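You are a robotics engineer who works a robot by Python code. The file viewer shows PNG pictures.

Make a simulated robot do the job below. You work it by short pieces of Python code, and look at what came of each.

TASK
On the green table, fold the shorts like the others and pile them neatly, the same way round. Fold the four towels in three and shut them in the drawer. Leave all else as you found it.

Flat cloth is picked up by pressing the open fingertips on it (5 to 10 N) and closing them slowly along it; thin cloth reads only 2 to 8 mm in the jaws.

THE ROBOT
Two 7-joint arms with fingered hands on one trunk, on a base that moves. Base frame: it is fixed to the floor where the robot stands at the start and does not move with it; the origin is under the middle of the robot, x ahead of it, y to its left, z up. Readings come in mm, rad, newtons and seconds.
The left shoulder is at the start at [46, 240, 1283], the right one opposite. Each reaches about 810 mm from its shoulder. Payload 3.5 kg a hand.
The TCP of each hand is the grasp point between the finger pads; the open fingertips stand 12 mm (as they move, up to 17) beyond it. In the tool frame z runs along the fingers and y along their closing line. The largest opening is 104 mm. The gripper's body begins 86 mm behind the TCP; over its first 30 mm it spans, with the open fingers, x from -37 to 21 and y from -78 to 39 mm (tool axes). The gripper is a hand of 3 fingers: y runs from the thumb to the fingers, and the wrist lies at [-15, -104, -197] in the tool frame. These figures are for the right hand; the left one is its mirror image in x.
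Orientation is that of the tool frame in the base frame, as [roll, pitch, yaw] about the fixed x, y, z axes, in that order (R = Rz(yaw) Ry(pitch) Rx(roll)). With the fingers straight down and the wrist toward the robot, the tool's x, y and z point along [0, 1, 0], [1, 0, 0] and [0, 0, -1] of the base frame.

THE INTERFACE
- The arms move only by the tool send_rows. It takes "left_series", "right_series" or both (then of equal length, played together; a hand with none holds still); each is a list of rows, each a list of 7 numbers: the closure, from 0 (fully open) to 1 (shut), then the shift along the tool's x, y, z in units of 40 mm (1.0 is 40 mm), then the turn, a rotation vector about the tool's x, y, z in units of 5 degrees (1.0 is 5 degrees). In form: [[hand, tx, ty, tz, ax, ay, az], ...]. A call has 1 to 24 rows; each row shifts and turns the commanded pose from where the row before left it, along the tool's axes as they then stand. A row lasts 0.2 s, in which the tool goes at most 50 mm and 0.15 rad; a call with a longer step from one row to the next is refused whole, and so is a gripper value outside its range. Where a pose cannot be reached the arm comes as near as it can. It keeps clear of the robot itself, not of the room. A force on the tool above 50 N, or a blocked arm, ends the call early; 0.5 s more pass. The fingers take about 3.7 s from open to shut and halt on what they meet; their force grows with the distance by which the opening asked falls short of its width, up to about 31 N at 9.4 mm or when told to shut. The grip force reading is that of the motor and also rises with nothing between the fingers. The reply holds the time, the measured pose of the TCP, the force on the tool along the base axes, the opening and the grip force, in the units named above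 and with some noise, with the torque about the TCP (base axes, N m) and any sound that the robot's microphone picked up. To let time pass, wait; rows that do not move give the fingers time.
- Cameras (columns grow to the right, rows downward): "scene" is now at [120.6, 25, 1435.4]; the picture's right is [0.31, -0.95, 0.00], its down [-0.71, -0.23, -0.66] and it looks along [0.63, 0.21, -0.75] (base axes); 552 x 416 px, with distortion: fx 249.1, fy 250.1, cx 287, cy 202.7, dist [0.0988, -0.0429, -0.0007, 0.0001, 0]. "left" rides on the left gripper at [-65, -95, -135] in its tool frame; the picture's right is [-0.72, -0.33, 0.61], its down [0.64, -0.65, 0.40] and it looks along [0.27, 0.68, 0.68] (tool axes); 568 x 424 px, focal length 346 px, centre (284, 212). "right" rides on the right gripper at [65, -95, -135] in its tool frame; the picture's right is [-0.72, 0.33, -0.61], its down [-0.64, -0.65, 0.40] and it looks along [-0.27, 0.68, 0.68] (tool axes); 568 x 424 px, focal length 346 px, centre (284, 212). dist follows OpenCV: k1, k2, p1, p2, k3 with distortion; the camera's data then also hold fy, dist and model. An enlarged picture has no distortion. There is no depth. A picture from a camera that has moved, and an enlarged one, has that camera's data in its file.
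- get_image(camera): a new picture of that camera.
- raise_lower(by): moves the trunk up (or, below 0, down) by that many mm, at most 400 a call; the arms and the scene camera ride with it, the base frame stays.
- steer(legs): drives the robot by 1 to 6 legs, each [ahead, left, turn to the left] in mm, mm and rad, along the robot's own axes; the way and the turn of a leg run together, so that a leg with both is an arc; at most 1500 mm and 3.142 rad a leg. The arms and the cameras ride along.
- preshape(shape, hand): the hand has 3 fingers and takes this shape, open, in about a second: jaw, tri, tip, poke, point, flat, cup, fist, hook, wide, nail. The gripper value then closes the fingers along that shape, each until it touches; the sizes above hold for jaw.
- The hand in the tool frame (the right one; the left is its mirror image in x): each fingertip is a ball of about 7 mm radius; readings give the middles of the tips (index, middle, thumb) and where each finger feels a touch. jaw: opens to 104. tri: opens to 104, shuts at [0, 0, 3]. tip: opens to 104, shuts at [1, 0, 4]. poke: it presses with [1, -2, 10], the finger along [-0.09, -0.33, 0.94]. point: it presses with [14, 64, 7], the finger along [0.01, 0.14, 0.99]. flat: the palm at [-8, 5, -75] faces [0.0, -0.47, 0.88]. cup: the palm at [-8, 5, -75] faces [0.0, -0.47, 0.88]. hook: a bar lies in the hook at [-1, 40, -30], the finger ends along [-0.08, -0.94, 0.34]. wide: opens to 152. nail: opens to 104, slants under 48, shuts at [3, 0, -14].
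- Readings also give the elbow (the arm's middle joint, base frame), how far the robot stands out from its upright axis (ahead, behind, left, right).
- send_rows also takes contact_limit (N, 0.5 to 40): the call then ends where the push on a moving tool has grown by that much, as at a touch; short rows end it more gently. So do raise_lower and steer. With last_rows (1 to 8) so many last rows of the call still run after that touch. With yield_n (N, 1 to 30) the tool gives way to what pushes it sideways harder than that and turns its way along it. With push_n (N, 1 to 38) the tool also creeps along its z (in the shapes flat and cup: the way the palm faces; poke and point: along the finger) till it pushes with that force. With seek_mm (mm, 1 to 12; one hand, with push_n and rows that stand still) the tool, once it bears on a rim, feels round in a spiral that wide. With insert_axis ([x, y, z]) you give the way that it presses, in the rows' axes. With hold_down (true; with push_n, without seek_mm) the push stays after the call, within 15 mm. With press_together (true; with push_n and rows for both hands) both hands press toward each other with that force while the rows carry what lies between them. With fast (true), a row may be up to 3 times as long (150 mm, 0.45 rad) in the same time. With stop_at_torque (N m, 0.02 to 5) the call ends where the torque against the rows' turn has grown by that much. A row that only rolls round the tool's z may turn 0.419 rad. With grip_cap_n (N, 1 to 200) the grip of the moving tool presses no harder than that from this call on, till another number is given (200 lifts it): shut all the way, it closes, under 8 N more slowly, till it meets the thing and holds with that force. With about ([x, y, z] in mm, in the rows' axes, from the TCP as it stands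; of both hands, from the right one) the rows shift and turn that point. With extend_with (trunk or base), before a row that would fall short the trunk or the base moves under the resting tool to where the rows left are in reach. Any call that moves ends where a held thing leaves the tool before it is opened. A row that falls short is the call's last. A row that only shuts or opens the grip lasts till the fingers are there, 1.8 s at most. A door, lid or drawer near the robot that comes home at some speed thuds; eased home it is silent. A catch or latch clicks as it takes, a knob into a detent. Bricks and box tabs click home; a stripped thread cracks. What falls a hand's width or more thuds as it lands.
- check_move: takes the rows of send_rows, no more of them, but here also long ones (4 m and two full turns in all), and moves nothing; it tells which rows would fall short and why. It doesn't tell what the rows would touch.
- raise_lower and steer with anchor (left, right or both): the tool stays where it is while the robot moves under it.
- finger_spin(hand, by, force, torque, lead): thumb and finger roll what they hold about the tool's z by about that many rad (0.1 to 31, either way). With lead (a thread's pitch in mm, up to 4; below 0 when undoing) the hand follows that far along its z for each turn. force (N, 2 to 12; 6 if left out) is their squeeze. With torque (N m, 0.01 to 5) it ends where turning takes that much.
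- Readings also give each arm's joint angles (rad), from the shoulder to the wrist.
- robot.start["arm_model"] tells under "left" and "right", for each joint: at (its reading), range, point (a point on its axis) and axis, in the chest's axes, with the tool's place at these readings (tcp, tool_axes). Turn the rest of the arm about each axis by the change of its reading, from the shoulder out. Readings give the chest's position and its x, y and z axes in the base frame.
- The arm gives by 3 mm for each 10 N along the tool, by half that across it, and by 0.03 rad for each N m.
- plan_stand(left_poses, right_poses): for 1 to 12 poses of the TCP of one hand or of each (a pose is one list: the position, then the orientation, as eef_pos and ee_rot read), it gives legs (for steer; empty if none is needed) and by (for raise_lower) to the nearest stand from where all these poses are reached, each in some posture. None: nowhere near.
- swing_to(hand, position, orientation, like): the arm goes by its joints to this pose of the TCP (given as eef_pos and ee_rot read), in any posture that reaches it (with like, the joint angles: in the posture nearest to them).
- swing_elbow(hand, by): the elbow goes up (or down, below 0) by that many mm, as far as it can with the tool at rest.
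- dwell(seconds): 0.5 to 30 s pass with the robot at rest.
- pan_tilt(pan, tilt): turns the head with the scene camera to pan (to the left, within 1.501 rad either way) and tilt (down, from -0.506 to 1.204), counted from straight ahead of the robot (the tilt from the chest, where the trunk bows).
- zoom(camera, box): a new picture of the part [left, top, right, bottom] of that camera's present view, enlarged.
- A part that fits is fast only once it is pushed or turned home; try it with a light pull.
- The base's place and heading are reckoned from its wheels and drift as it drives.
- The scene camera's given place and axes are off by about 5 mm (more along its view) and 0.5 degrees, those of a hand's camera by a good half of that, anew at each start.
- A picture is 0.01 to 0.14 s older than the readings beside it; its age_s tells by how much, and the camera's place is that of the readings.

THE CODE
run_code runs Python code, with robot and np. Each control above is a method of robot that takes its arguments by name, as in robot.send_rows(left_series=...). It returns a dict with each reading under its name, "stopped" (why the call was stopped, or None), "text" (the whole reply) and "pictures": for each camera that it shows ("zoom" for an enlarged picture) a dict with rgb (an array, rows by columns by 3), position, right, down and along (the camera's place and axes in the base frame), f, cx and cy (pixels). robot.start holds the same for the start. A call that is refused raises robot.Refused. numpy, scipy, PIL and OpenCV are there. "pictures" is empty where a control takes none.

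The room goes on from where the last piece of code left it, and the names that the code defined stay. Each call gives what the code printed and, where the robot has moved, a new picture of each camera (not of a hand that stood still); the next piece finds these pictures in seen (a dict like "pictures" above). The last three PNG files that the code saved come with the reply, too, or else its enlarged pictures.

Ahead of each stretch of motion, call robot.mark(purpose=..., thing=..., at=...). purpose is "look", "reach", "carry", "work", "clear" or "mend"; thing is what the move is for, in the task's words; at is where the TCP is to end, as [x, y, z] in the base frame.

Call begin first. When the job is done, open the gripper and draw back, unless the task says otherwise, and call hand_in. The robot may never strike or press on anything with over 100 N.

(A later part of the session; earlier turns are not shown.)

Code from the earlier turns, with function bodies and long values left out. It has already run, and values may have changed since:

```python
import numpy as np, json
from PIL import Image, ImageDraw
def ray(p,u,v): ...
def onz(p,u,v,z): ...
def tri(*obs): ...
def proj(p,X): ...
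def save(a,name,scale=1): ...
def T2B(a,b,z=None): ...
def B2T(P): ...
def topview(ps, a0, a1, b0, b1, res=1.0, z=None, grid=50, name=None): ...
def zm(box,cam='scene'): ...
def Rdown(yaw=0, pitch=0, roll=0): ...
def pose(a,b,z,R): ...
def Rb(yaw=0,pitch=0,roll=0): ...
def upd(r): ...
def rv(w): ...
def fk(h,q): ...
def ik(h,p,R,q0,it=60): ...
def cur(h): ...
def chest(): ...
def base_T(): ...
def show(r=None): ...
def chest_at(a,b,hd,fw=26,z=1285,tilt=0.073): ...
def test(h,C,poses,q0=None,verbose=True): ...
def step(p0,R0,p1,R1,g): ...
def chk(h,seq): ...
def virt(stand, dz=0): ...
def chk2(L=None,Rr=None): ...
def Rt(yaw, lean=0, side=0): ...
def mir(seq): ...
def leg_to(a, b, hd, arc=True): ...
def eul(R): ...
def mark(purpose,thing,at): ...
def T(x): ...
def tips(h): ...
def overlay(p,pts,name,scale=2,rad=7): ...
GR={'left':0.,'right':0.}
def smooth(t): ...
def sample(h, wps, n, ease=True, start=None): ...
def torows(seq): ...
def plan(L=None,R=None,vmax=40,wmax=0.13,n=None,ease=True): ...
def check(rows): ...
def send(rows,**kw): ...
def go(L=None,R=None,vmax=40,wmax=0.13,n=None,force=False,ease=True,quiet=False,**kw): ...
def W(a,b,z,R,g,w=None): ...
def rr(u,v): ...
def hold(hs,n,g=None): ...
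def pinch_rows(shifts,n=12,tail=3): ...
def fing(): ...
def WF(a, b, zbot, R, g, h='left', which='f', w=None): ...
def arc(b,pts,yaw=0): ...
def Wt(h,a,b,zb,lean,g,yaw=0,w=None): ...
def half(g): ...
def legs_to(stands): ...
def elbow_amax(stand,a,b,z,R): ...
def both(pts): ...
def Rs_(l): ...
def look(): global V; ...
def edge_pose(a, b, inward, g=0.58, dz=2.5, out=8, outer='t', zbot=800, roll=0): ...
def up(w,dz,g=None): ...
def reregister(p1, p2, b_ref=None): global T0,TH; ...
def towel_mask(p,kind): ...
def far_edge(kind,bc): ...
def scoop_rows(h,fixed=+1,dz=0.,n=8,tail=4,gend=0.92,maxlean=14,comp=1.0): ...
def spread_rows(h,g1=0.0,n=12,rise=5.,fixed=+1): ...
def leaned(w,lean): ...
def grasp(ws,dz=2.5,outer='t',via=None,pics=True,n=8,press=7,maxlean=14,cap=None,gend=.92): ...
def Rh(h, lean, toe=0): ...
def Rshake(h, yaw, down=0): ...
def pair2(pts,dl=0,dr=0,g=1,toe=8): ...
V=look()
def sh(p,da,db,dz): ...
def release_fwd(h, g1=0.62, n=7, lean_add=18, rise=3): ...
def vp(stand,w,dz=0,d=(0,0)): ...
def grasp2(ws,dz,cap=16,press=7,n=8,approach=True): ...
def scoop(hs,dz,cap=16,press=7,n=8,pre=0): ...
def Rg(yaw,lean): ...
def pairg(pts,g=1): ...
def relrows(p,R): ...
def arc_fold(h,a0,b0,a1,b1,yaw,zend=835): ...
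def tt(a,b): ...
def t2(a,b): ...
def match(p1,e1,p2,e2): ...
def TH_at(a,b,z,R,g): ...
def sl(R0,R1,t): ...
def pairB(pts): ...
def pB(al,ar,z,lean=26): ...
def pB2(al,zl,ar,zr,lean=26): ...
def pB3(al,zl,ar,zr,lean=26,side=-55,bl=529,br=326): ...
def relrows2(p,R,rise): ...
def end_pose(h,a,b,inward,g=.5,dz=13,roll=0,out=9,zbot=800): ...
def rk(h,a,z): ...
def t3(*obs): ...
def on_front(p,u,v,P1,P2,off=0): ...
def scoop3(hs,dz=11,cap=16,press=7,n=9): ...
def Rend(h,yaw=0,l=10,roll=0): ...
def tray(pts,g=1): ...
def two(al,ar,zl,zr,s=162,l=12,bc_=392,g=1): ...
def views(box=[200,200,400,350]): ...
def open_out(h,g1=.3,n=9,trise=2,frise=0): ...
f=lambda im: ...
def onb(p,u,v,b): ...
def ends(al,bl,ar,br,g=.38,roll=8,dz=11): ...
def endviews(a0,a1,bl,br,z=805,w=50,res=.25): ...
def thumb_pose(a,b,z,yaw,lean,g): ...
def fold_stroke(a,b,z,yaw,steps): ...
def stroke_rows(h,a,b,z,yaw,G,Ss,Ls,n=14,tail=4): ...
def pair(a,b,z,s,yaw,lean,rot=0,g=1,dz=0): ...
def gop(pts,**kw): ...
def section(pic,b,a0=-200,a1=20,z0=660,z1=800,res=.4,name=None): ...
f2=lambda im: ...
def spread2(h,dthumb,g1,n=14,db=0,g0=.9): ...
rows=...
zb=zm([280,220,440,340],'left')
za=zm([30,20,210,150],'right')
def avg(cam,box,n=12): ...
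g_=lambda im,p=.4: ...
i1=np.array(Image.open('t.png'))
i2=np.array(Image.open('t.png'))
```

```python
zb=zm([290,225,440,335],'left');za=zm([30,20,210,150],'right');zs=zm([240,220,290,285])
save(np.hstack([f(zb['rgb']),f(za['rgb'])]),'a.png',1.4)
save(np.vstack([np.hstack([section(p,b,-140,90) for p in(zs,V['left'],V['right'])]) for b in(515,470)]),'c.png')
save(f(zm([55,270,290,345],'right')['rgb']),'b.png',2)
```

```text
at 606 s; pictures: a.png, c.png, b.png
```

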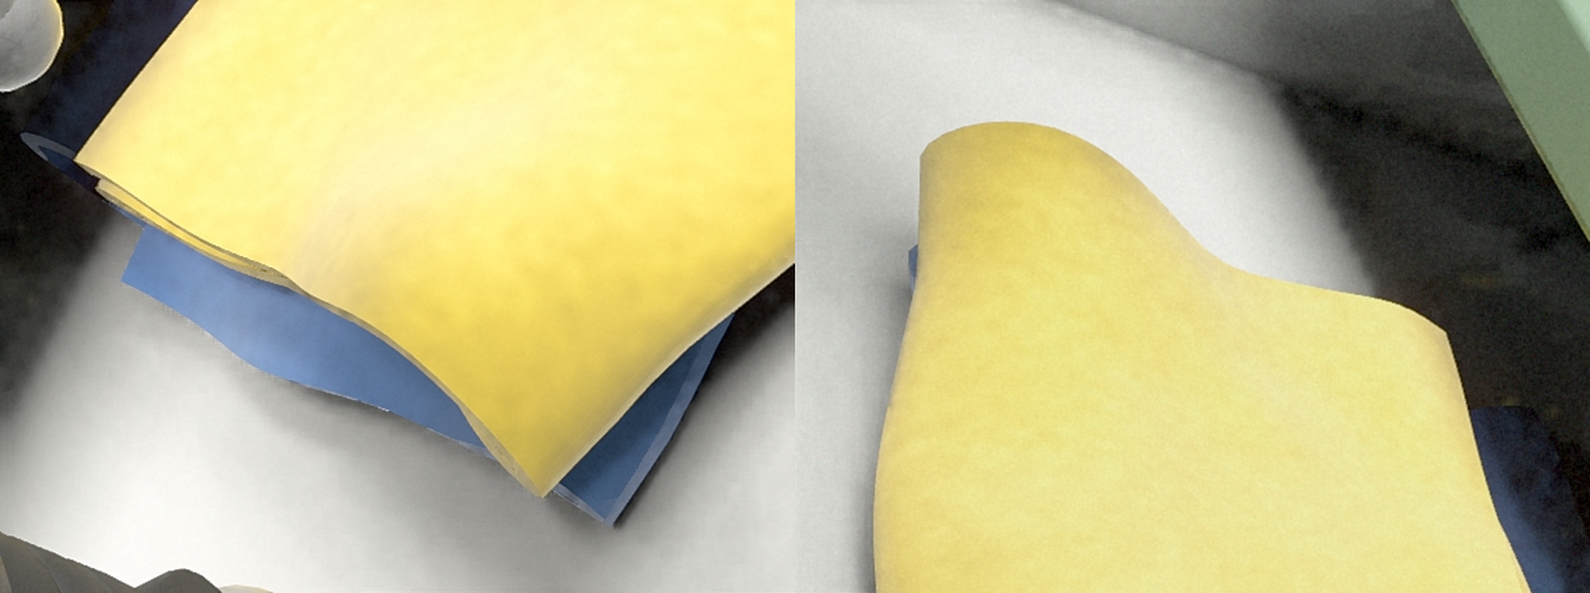

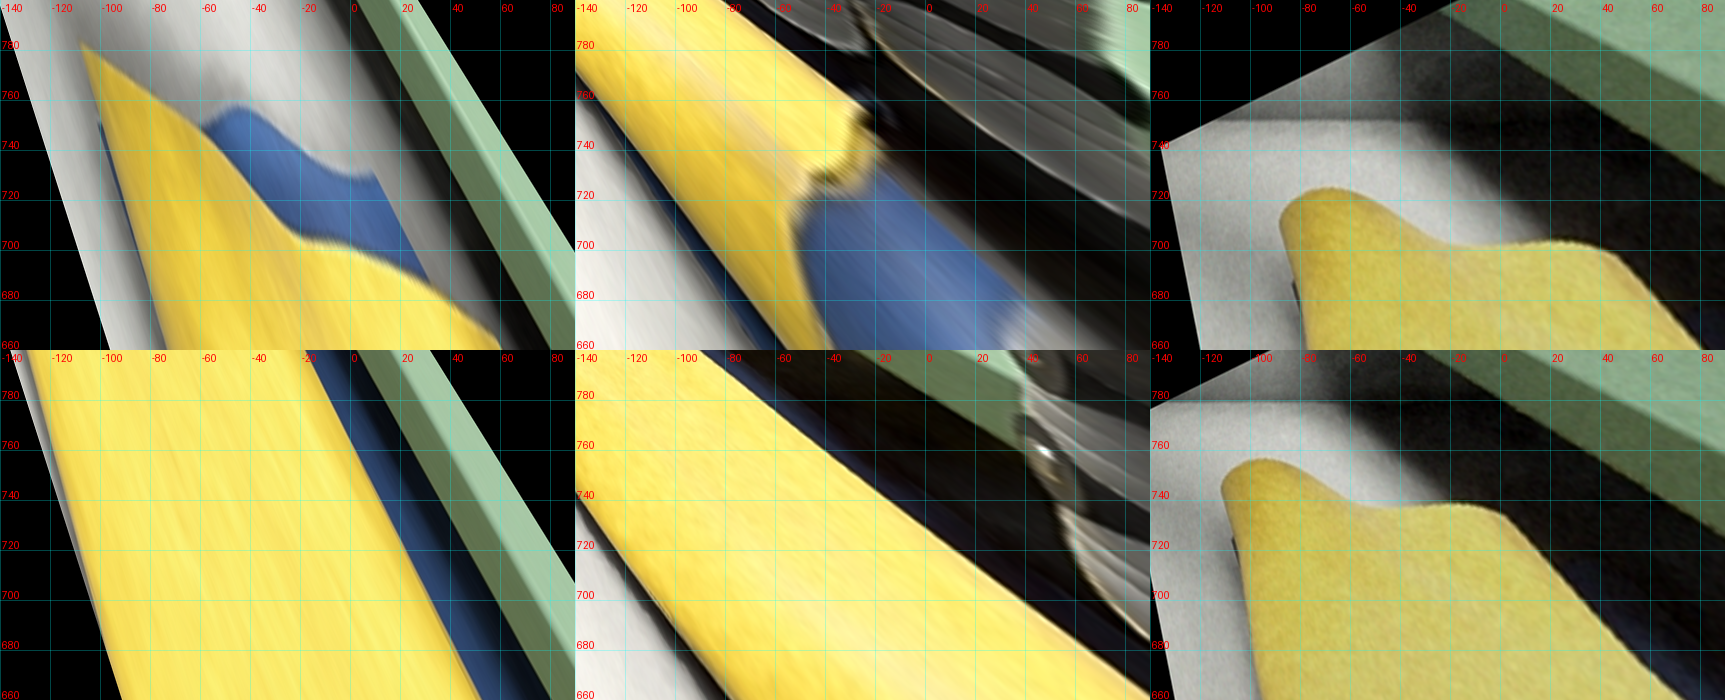

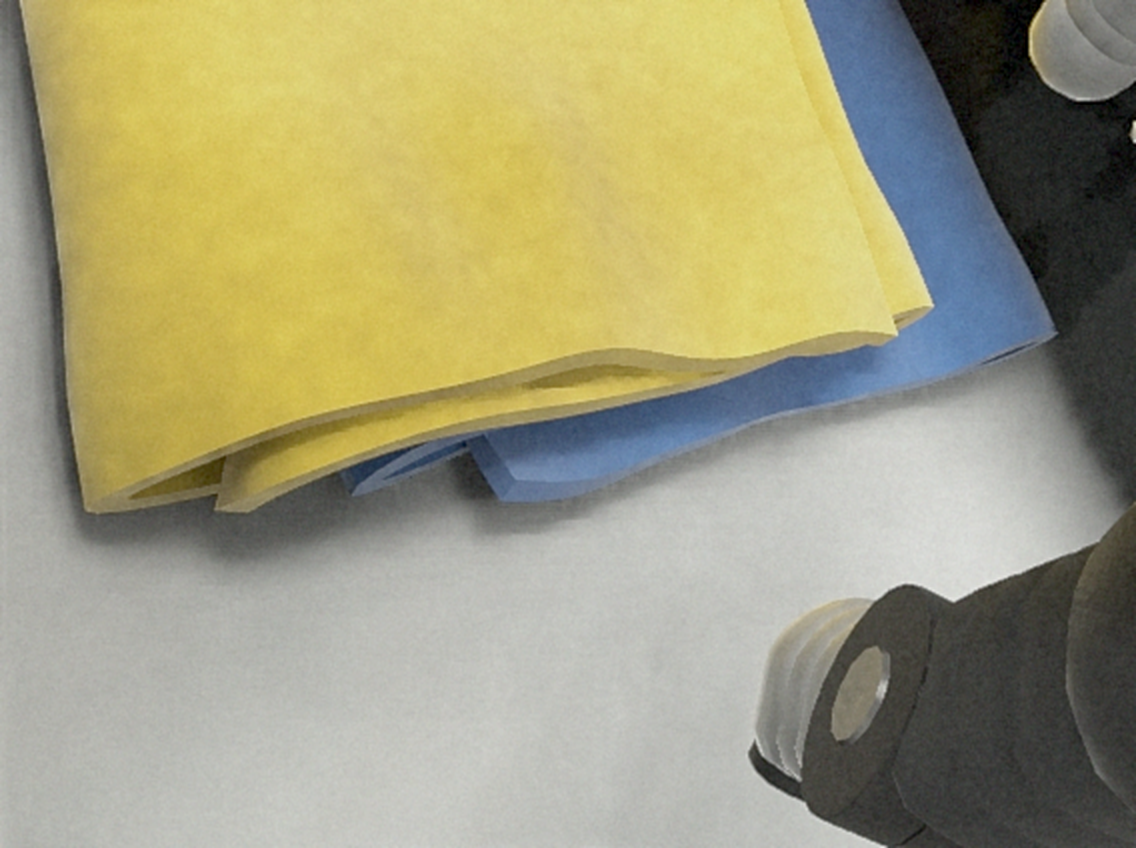

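```python
mark('carry','blue and yellow towels',T2B(-33,303,703))
def pp(al,ar,z,g=.5): return W(al,480,z,Rg(-35,8),g),W(ar,303,z,Rg(35,8),g)
gop([pp(-104,-110,770,.47),pp(-107,-115,728),pp(-107,-115,704)],vmax=25,quiet=True);show()
gop([pp(-50,-34,703.5)],vmax=9,contact_limit=8)
views([220,215,380,345])
```

```text
left [-107.1  479.2  704.2] F [0.3, -0.4, 0.5] w 51.7 g 0.1 elb [-399.  763.  937.] q [-0.    0.5  -0.76  1.92  0.04 -0.72  0.32]
right [-115.6  302.4  703.6] F [-0.1, 0.3, 0.8] w 51.7 g 0.0 elb [-291.  -31.  991.] q [ 0.5   0.76 -1.45  1.95 -0.26 -0.77  1.13]
base [-4.479e+02  3.940e+02  3.000e-01] chest [-404.  396. 1214.] [ 0.116 -0.033  0.993] t 608.2
stopped: None []
left [-50.2 479.9 703.2] F [-0.2, 0.0, 0.4] w 52.4 g 0.1 elb [-350.  754.  935.] q [ 0.18  0.47 -0.78  1.78  0.19 -0.72  0.26]
right [-33.6 303.9 704. ] F [-1.0, -0.1, 1.0] w 52.1 g 0.1 elb [-245.  -13. 1000.] q [ 0.68  0.69 -1.44  1.75  0.   -0.64  1.01]
base [-4.479e+02  3.940e+02  3.000e-01] chest [-404.  396. 1214.] [ 0.116 -0.033  0.993] t 612.0
at 612 s; pictures: scene, right, left, a.png, c.png
```

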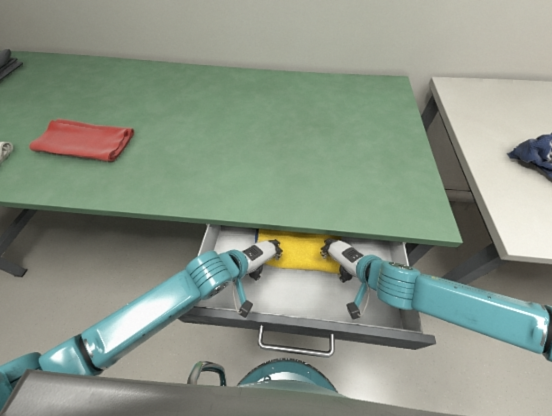

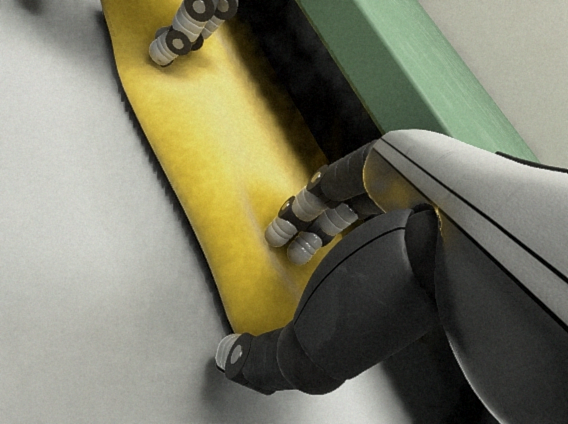

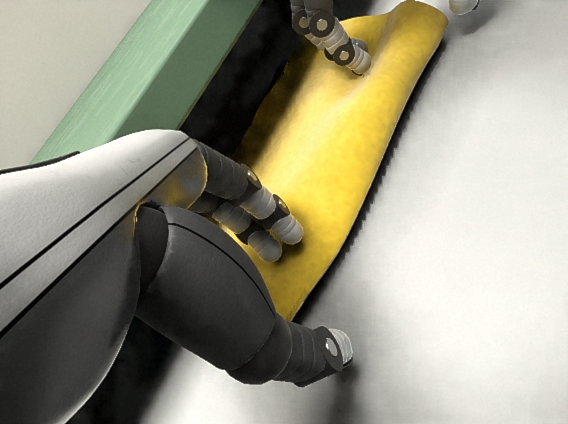

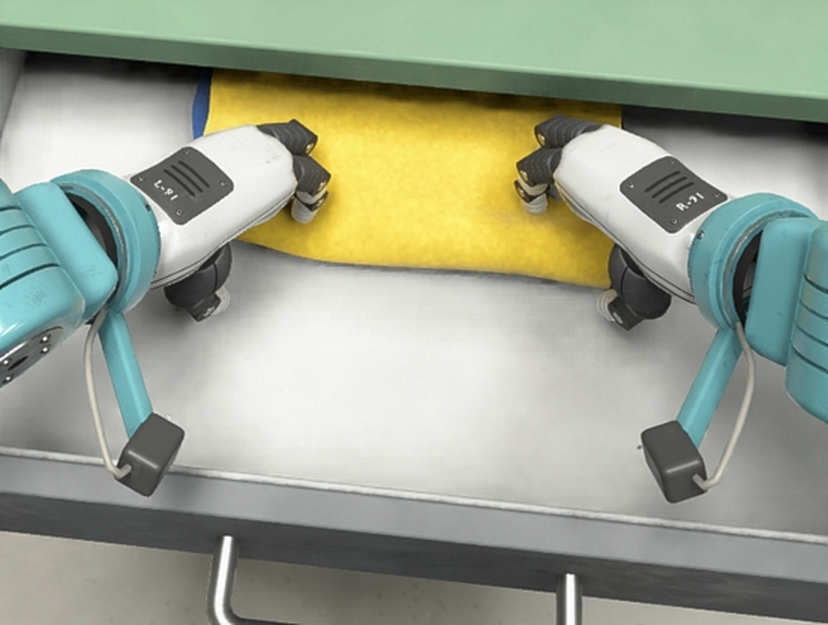

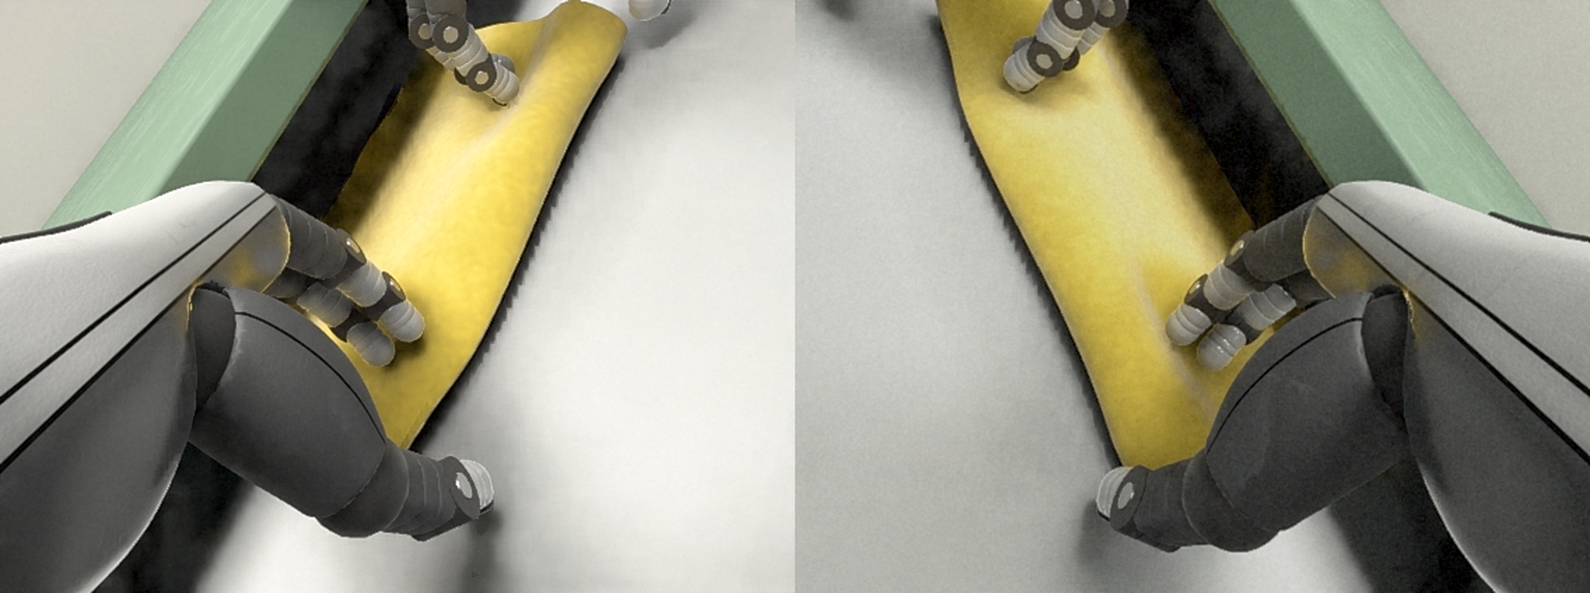

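```python
save(np.hstack([g_(avg('left',[200,0,480,300]),.4),g_(avg('right',[90,0,370,300]),.4)]),'c.png',1.4)
topview([zm([220,215,380,345])],-200,90,220,580,res=.45,z=685,grid=20,name='b.png')
wr,rot=ends(262,1205,254,955,g=.54,roll=3,dz=13)
for st in[(-280,1085,-2),(-260,1060,-2),(-300,1040,-2)]:
    print(st,chk2(*[[(cur(h)[0]+T2B(-40,0,110)-T2B(0,0,0),cur(h)[1]),vp(st,wr[h],75),vp(st,wr[h],0),vp(st,wr[h],-5,(15,0))] for h in('left','right')]))
```

```text
(-280, 1085, -2) every row is in reach
(-260, 1060, -2) every row is in reach
(-300, 1040, -2) every row is in reach
at 612 s; pictures: scene, c.png, b.png
```

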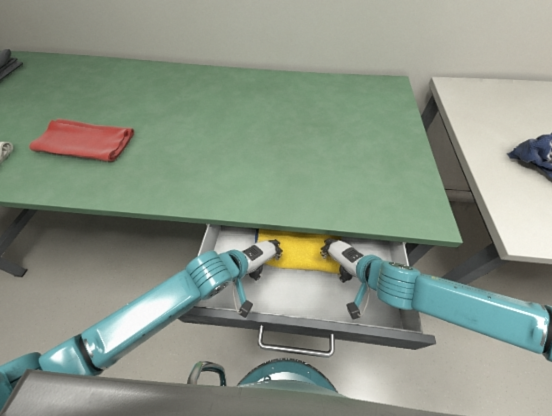

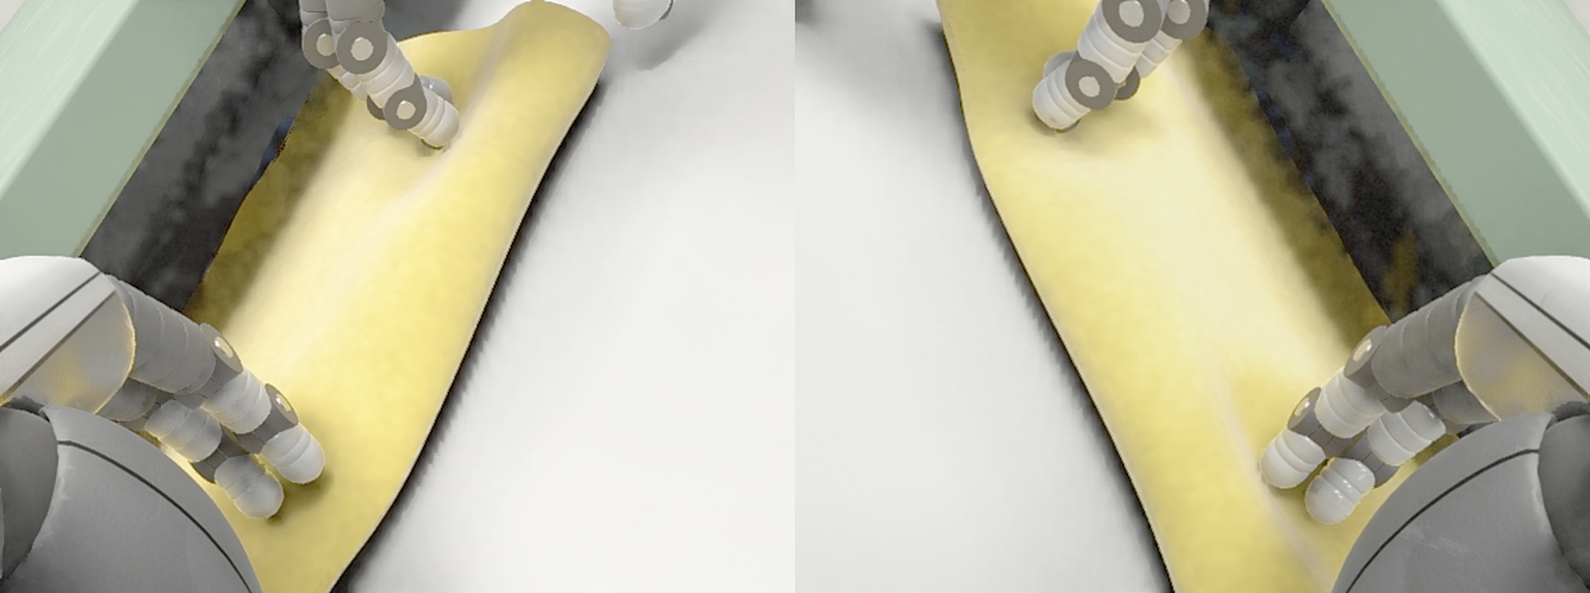

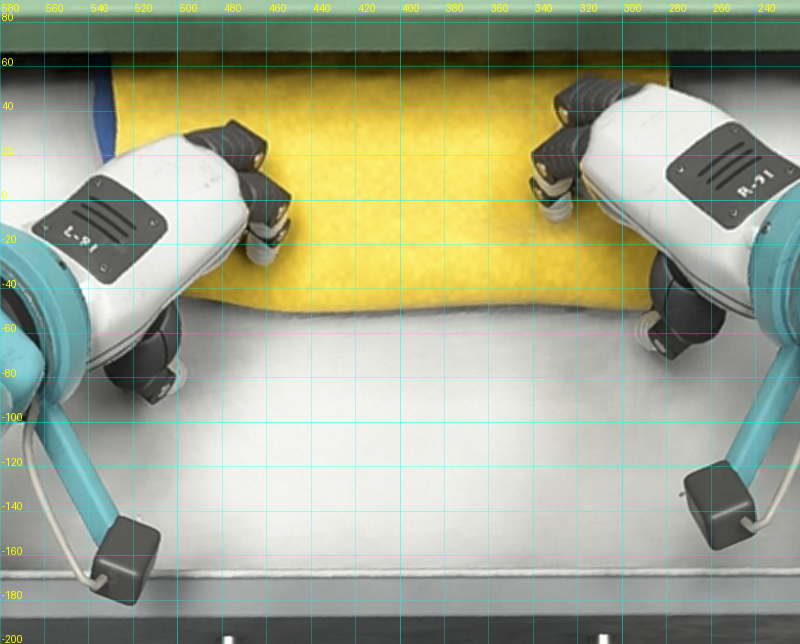

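```python
A=avg('left',[190,0,340,150],16);B=avg('right',[230,0,420,190],16)
save(np.hstack([np.clip(A*5,0,255),np.clip(B*5,0,255)]),'c.png',1.4)
ims=[]
for h in('left','right'):
    p=dict(V[h]);p['rgb']=np.clip(np.mean([robot.get_image(camera=h)['pictures'][h]['rgb'].astype(float) for _ in range(16)],0)*4,0,255).astype(np.uint8)
    topview([p],-80,400,100,700,res=.8,z=680,grid=50,name='t.png');ims.append(np.array(Image.open('t.png')))
save(np.hstack(ims),'b.png')
```

```text
at 612 s; pictures: c.png, t.png, b.png
```

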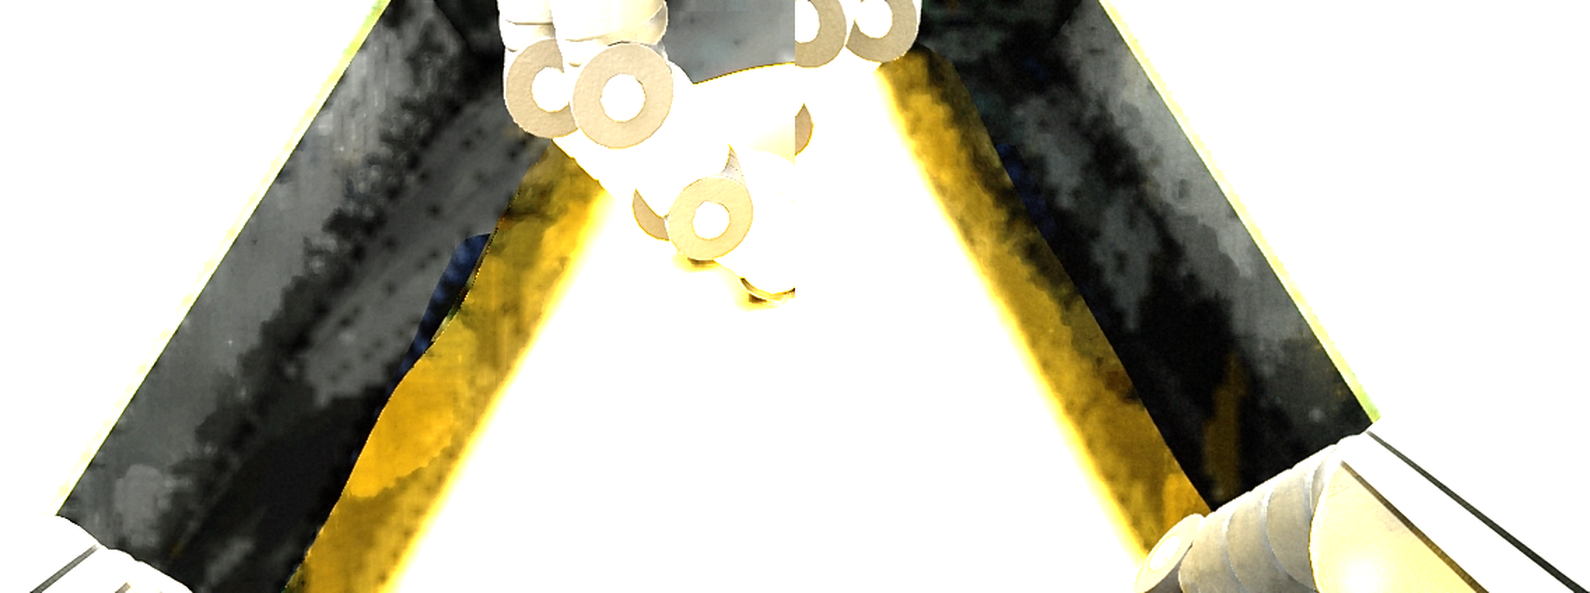

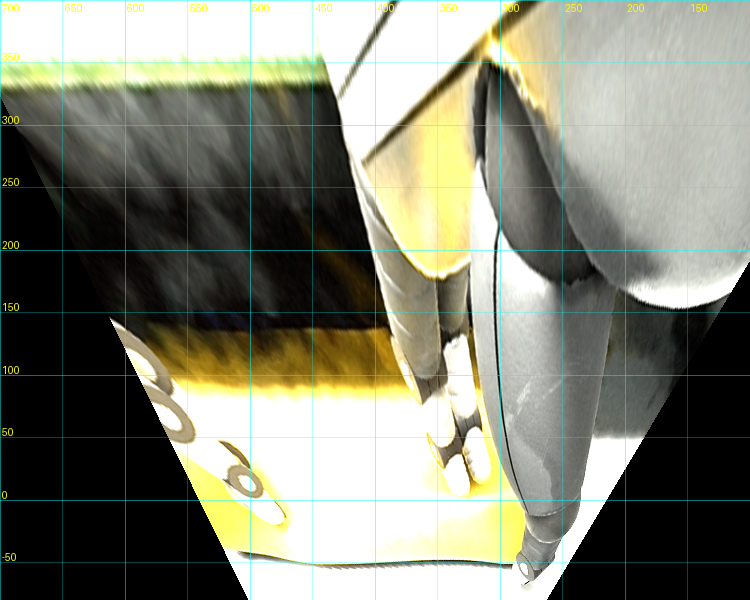

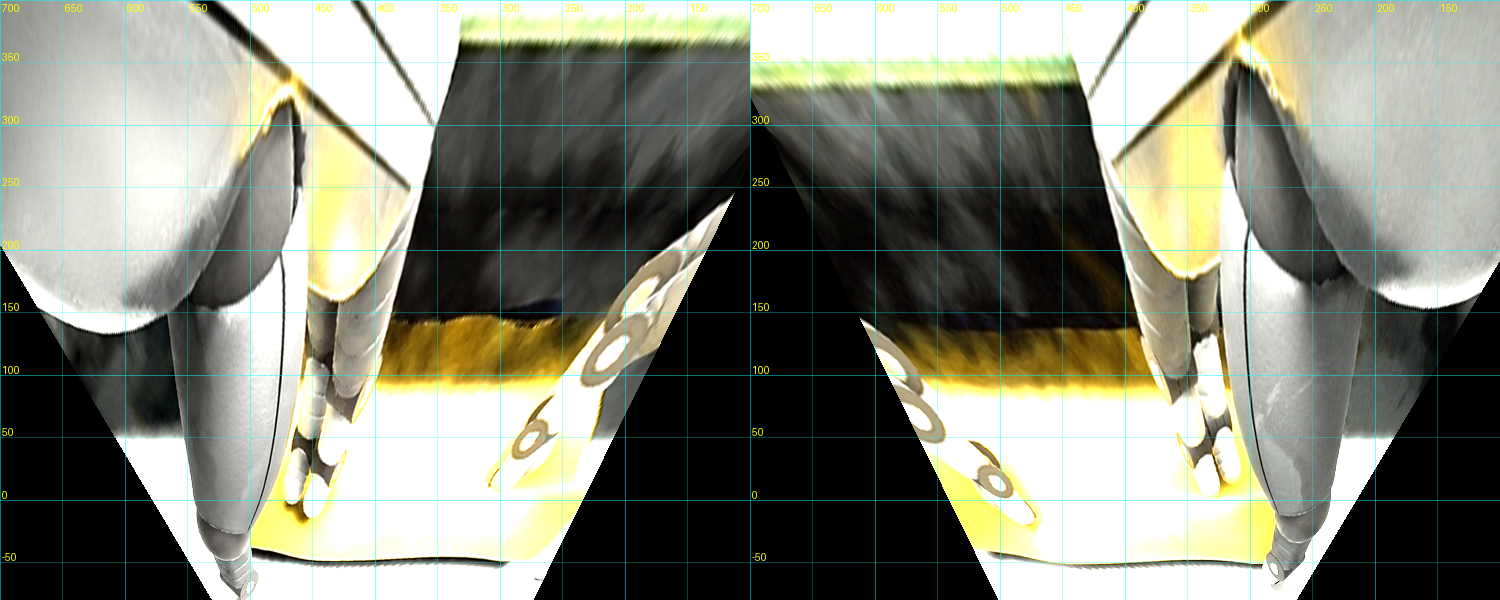

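```python
st=(-285,1070,-2)
mark('reach','red towel',wr['right'][0])
P={}
for h,s in(('left',-1),('right',1)):
    A=B2T(cur(h)[0]);q,R1=vp(st,wr[h],75)
    P[h]=[W(A[0]-4,A[1],728,Rg(35*s,8),.5),W(-75,A[1]-s*10,800,Rg(45*s,8),.5),W(-30,392-s*110,880,Rg(70*s,8),.52),(np.array(q),R1,.54)]
go(P['left'],P['right'],vmax=45,wmax=.145)
legs=legs_to([(-436,640,0),(-385,810,-1),st]);print(np.round(legs,2).tolist())
show(robot.steer(legs=legs))
look();endviews(160,360,1205,955,res=.22,z=804)
save(zm([230,150,390,260])['rgb'],'a.png',1.5)
```

```text
stopped: None []
left [ 93.6 527.6 894.2] F [-0.4, -0.3, 0.1] w 47.5 g 0.1 elb [-163.  769. 1055.] q [ 1.01  0.52 -0.81  1.23  1.66 -1.28 -1.22]
right [ 94.1 323.1 893.6] F [-0.7, 0.0, 0.2] w 48.3 g 0.0 elb [-122.   25. 1130.] q [ 1.39  0.55 -1.54  1.24  2.16 -0.88 -1.27]
base [-4.479e+02  3.940e+02  3.000e-01] chest [-404.  396. 1214.] [ 0.116 -0.033  0.993] t 614.9
[[12.54, 245.99, -0.01], [49.52, 170.44, -0.02], [93.16, 262.53, -0.02]]
stopped: None []
left [ 265.8 1188.9  893.9] F [0.0, -0.4, 0.1] w 47.5 g 0.0 elb [  19. 1440. 1055.] q [ 1.01  0.52 -0.81  1.23  1.66 -1.28 -1.22]
right [259.1 983.8 893.2] F [0.2, -0.2, 0.3] w 47.9 g 0.1 elb [  31.  695. 1130.] q [ 1.38  0.55 -1.54  1.23  2.16 -0.88 -1.27]
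base [-276.7 1079.2   -1.7] chest [-236. 1076. 1214.] [ 0.115 -0.037  0.993] t 619.7
at 620 s; pictures: scene, right, left, t.png, b.png, a.png
```

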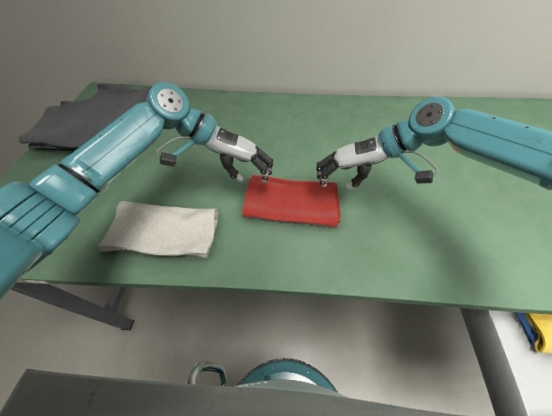

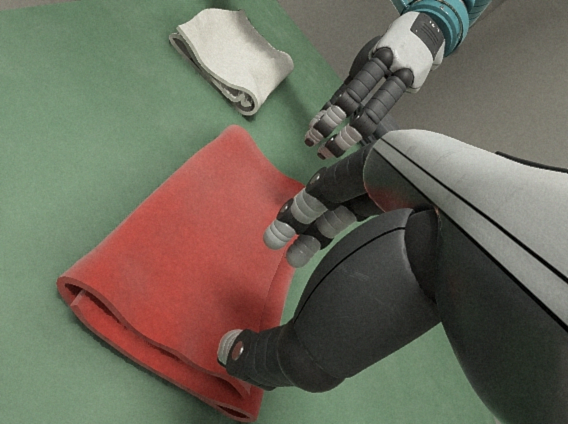

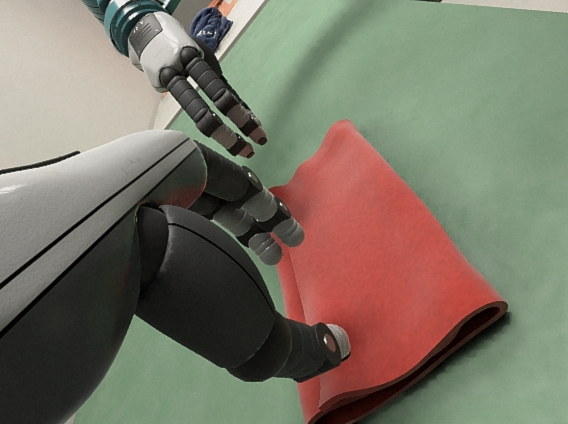

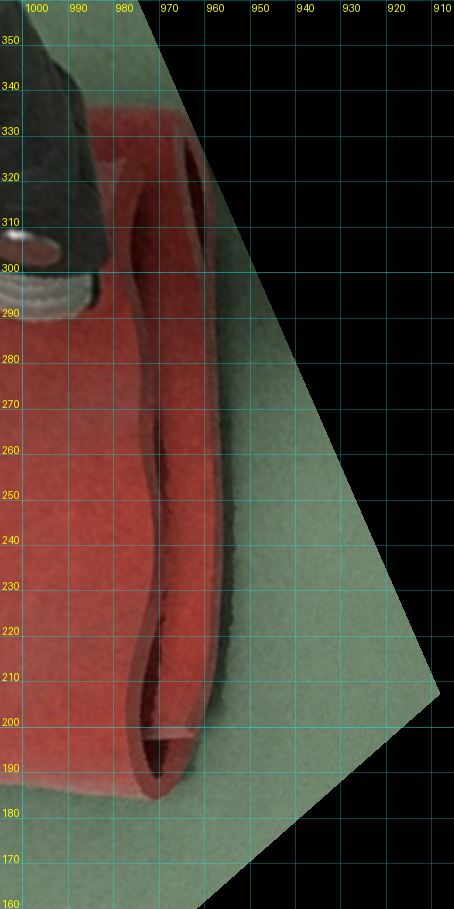

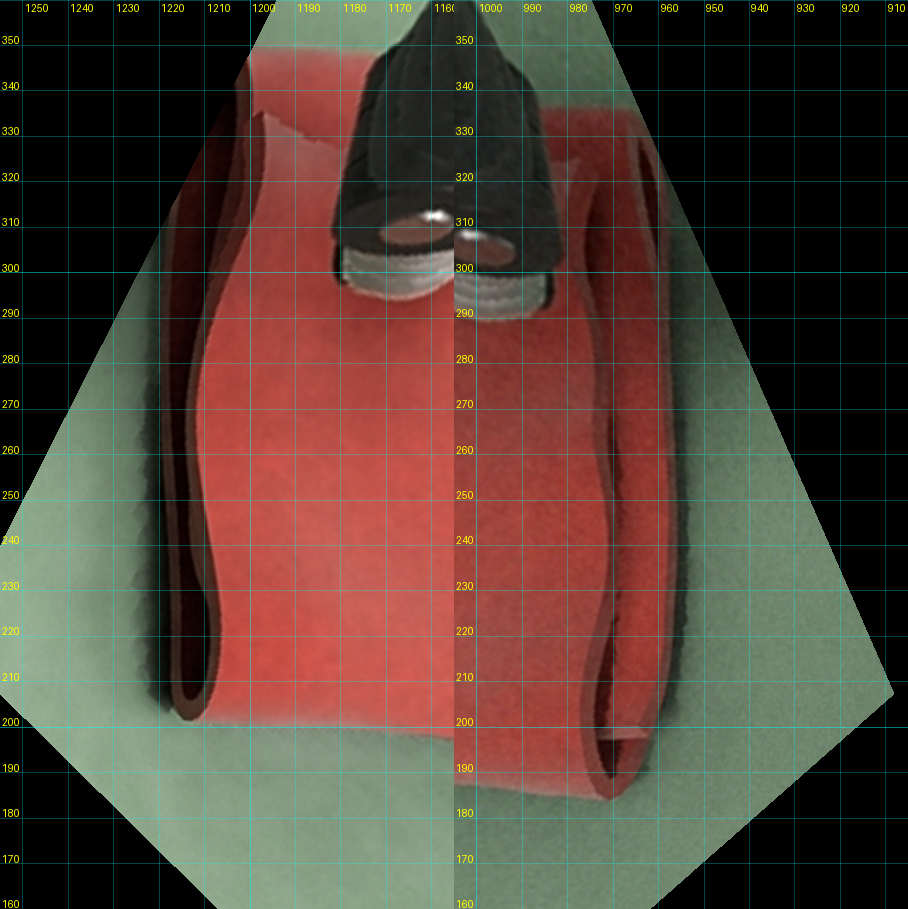

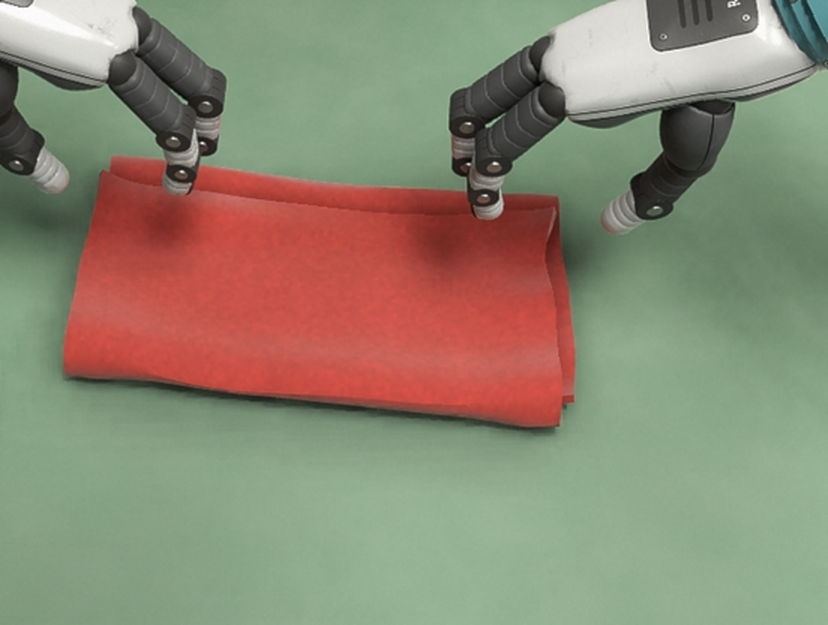

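```python
ws,rot=ends(270,1219.5,256,956.5,g=.52,roll=3,dz=12.5);print(rot)
mark('reach','red towel',ws['right'][0])
grasp2(ws,12.5)
scoop3(['left','right'],dz=12.5,n=8)
save(zm([230,150,390,260])['rgb'],'a.png',1.5)
```

```text
-3.0470895033857404
['left_touch: [-, -, [-3.7, -35.5, 12.1]]', 'right_touch: [-, -, [4.4, -37.4, 12.6]]'] [array([ 268.3, 1195.2,  819. ]), array([257.5, 981.4, 819.2])] [array([ 268.3, 1196.8,  818.7]), array([256.7, 979.3, 818.7])]
stopped: None []
left [ 267.9 1176.7  816.6] F [0.6, 1.7, 6.9] w 14.4 g 16.0 elb [  17. 1401. 1029.] q [ 0.93  0.38 -0.77  0.91  1.71 -1.25 -1.55]
right [259.1 999.2 817.8] F [-0.6, -1.9, 6.6] w 12.5 g 16.0 elb [  21.  726. 1072.] q [ 1.16  0.44 -1.41  1.01  2.2  -0.86 -1.51]
base [-276.5 1079.7   -1.7] chest [-237. 1076. 1214.] [ 0.114 -0.037  0.993] t 624.7
left_fingertips: [[-6.1, 11.1, 3.2], [10.7, 12.7, 3.2], [-0.6, -8.2, 0.7]]
right_fingertips: [[5.8, 11.4, 3.3], [-9.9, 10.9, 3.6], [2.0, -9.4, 0.9]]
at 625 s; pictures: scene, right, left, c.png, a.png
```

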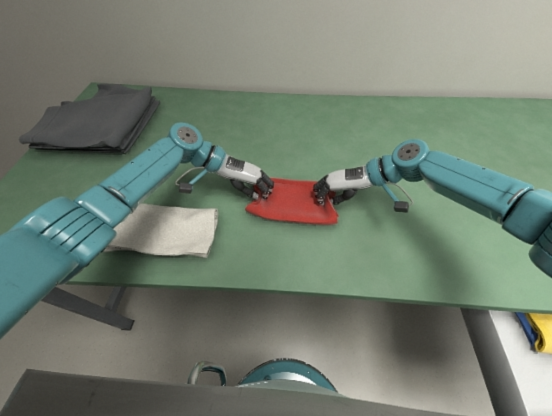

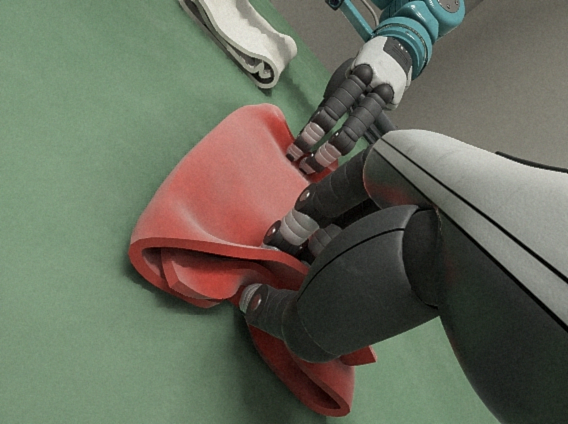

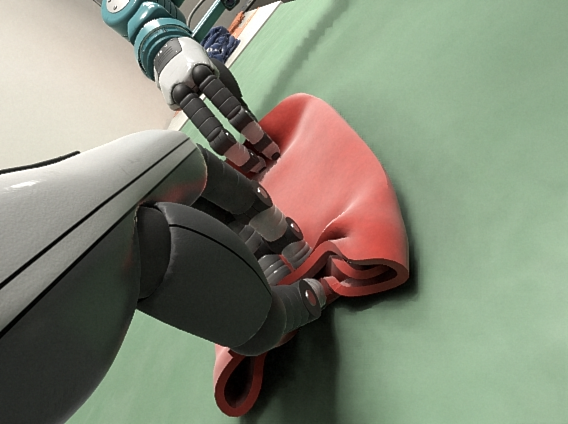

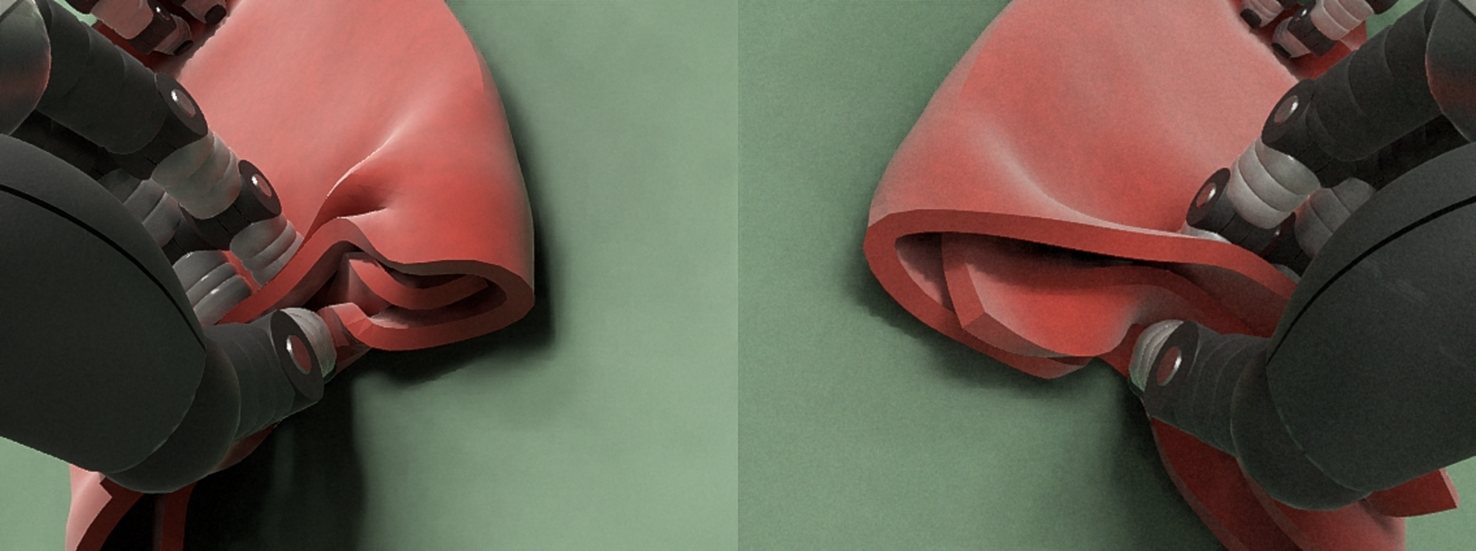

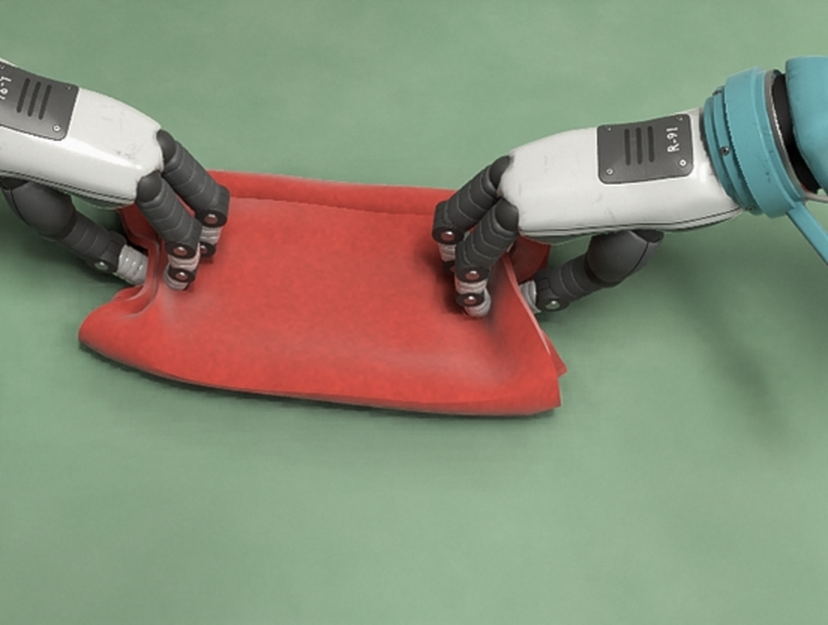

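```python
A=B2T(cur('left')[0]);B=B2T(cur('right')[0]);c=(A+B)/2;s0=np.linalg.norm((A-B)[:2]);print(c,s0)
L,R=tray([(c[0],c[1],845,s0,-3,16,3),(c[0]-20,c[1],885,s0,-3,15,2),(c[0]-90,c[1]-8,905,s0,-2,14,0),(75,1070,905,s0,-1.7,14,0)])
mark('carry','red towel',T2B(-102,305,695))
go(L,R,vmax=20);fing()
views([200,180,400,330])
```

```text
[ 263.52612461 1087.94655348  817.2       ] 177.63245761965933
stopped: None []
left [  77.7 1159.2  901.9] F [0.1, -1.1, 0.4] w 9.9 g 16.6 elb [ -79. 1521. 1029.] q [ 0.62  0.83 -0.78  2.1   1.5  -1.07 -0.73]
right [ 71.6 981.  901.2] F [0.5, -0.2, 0.2] w 8.0 g 15.6 elb [ -51.  597. 1142.] q [ 1.34  0.97 -1.68  2.1   1.78 -0.56 -0.77]
base [-276.5 1079.7   -1.7] chest [-236. 1076. 1214.] [ 0.115 -0.037  0.993] t 628.8
left_fingertips: [[-5.5, 10.3, 2.5], [10.3, 10.9, 3.5], [-0.6, -8.2, 0.7]]
right_fingertips: [[6.6, 9.8, 4.2], [-11.9, 8.9, 2.0], [1.5, -8.3, 1.6]]
at 629 s; pictures: scene, right, left, a.png, c.png
```

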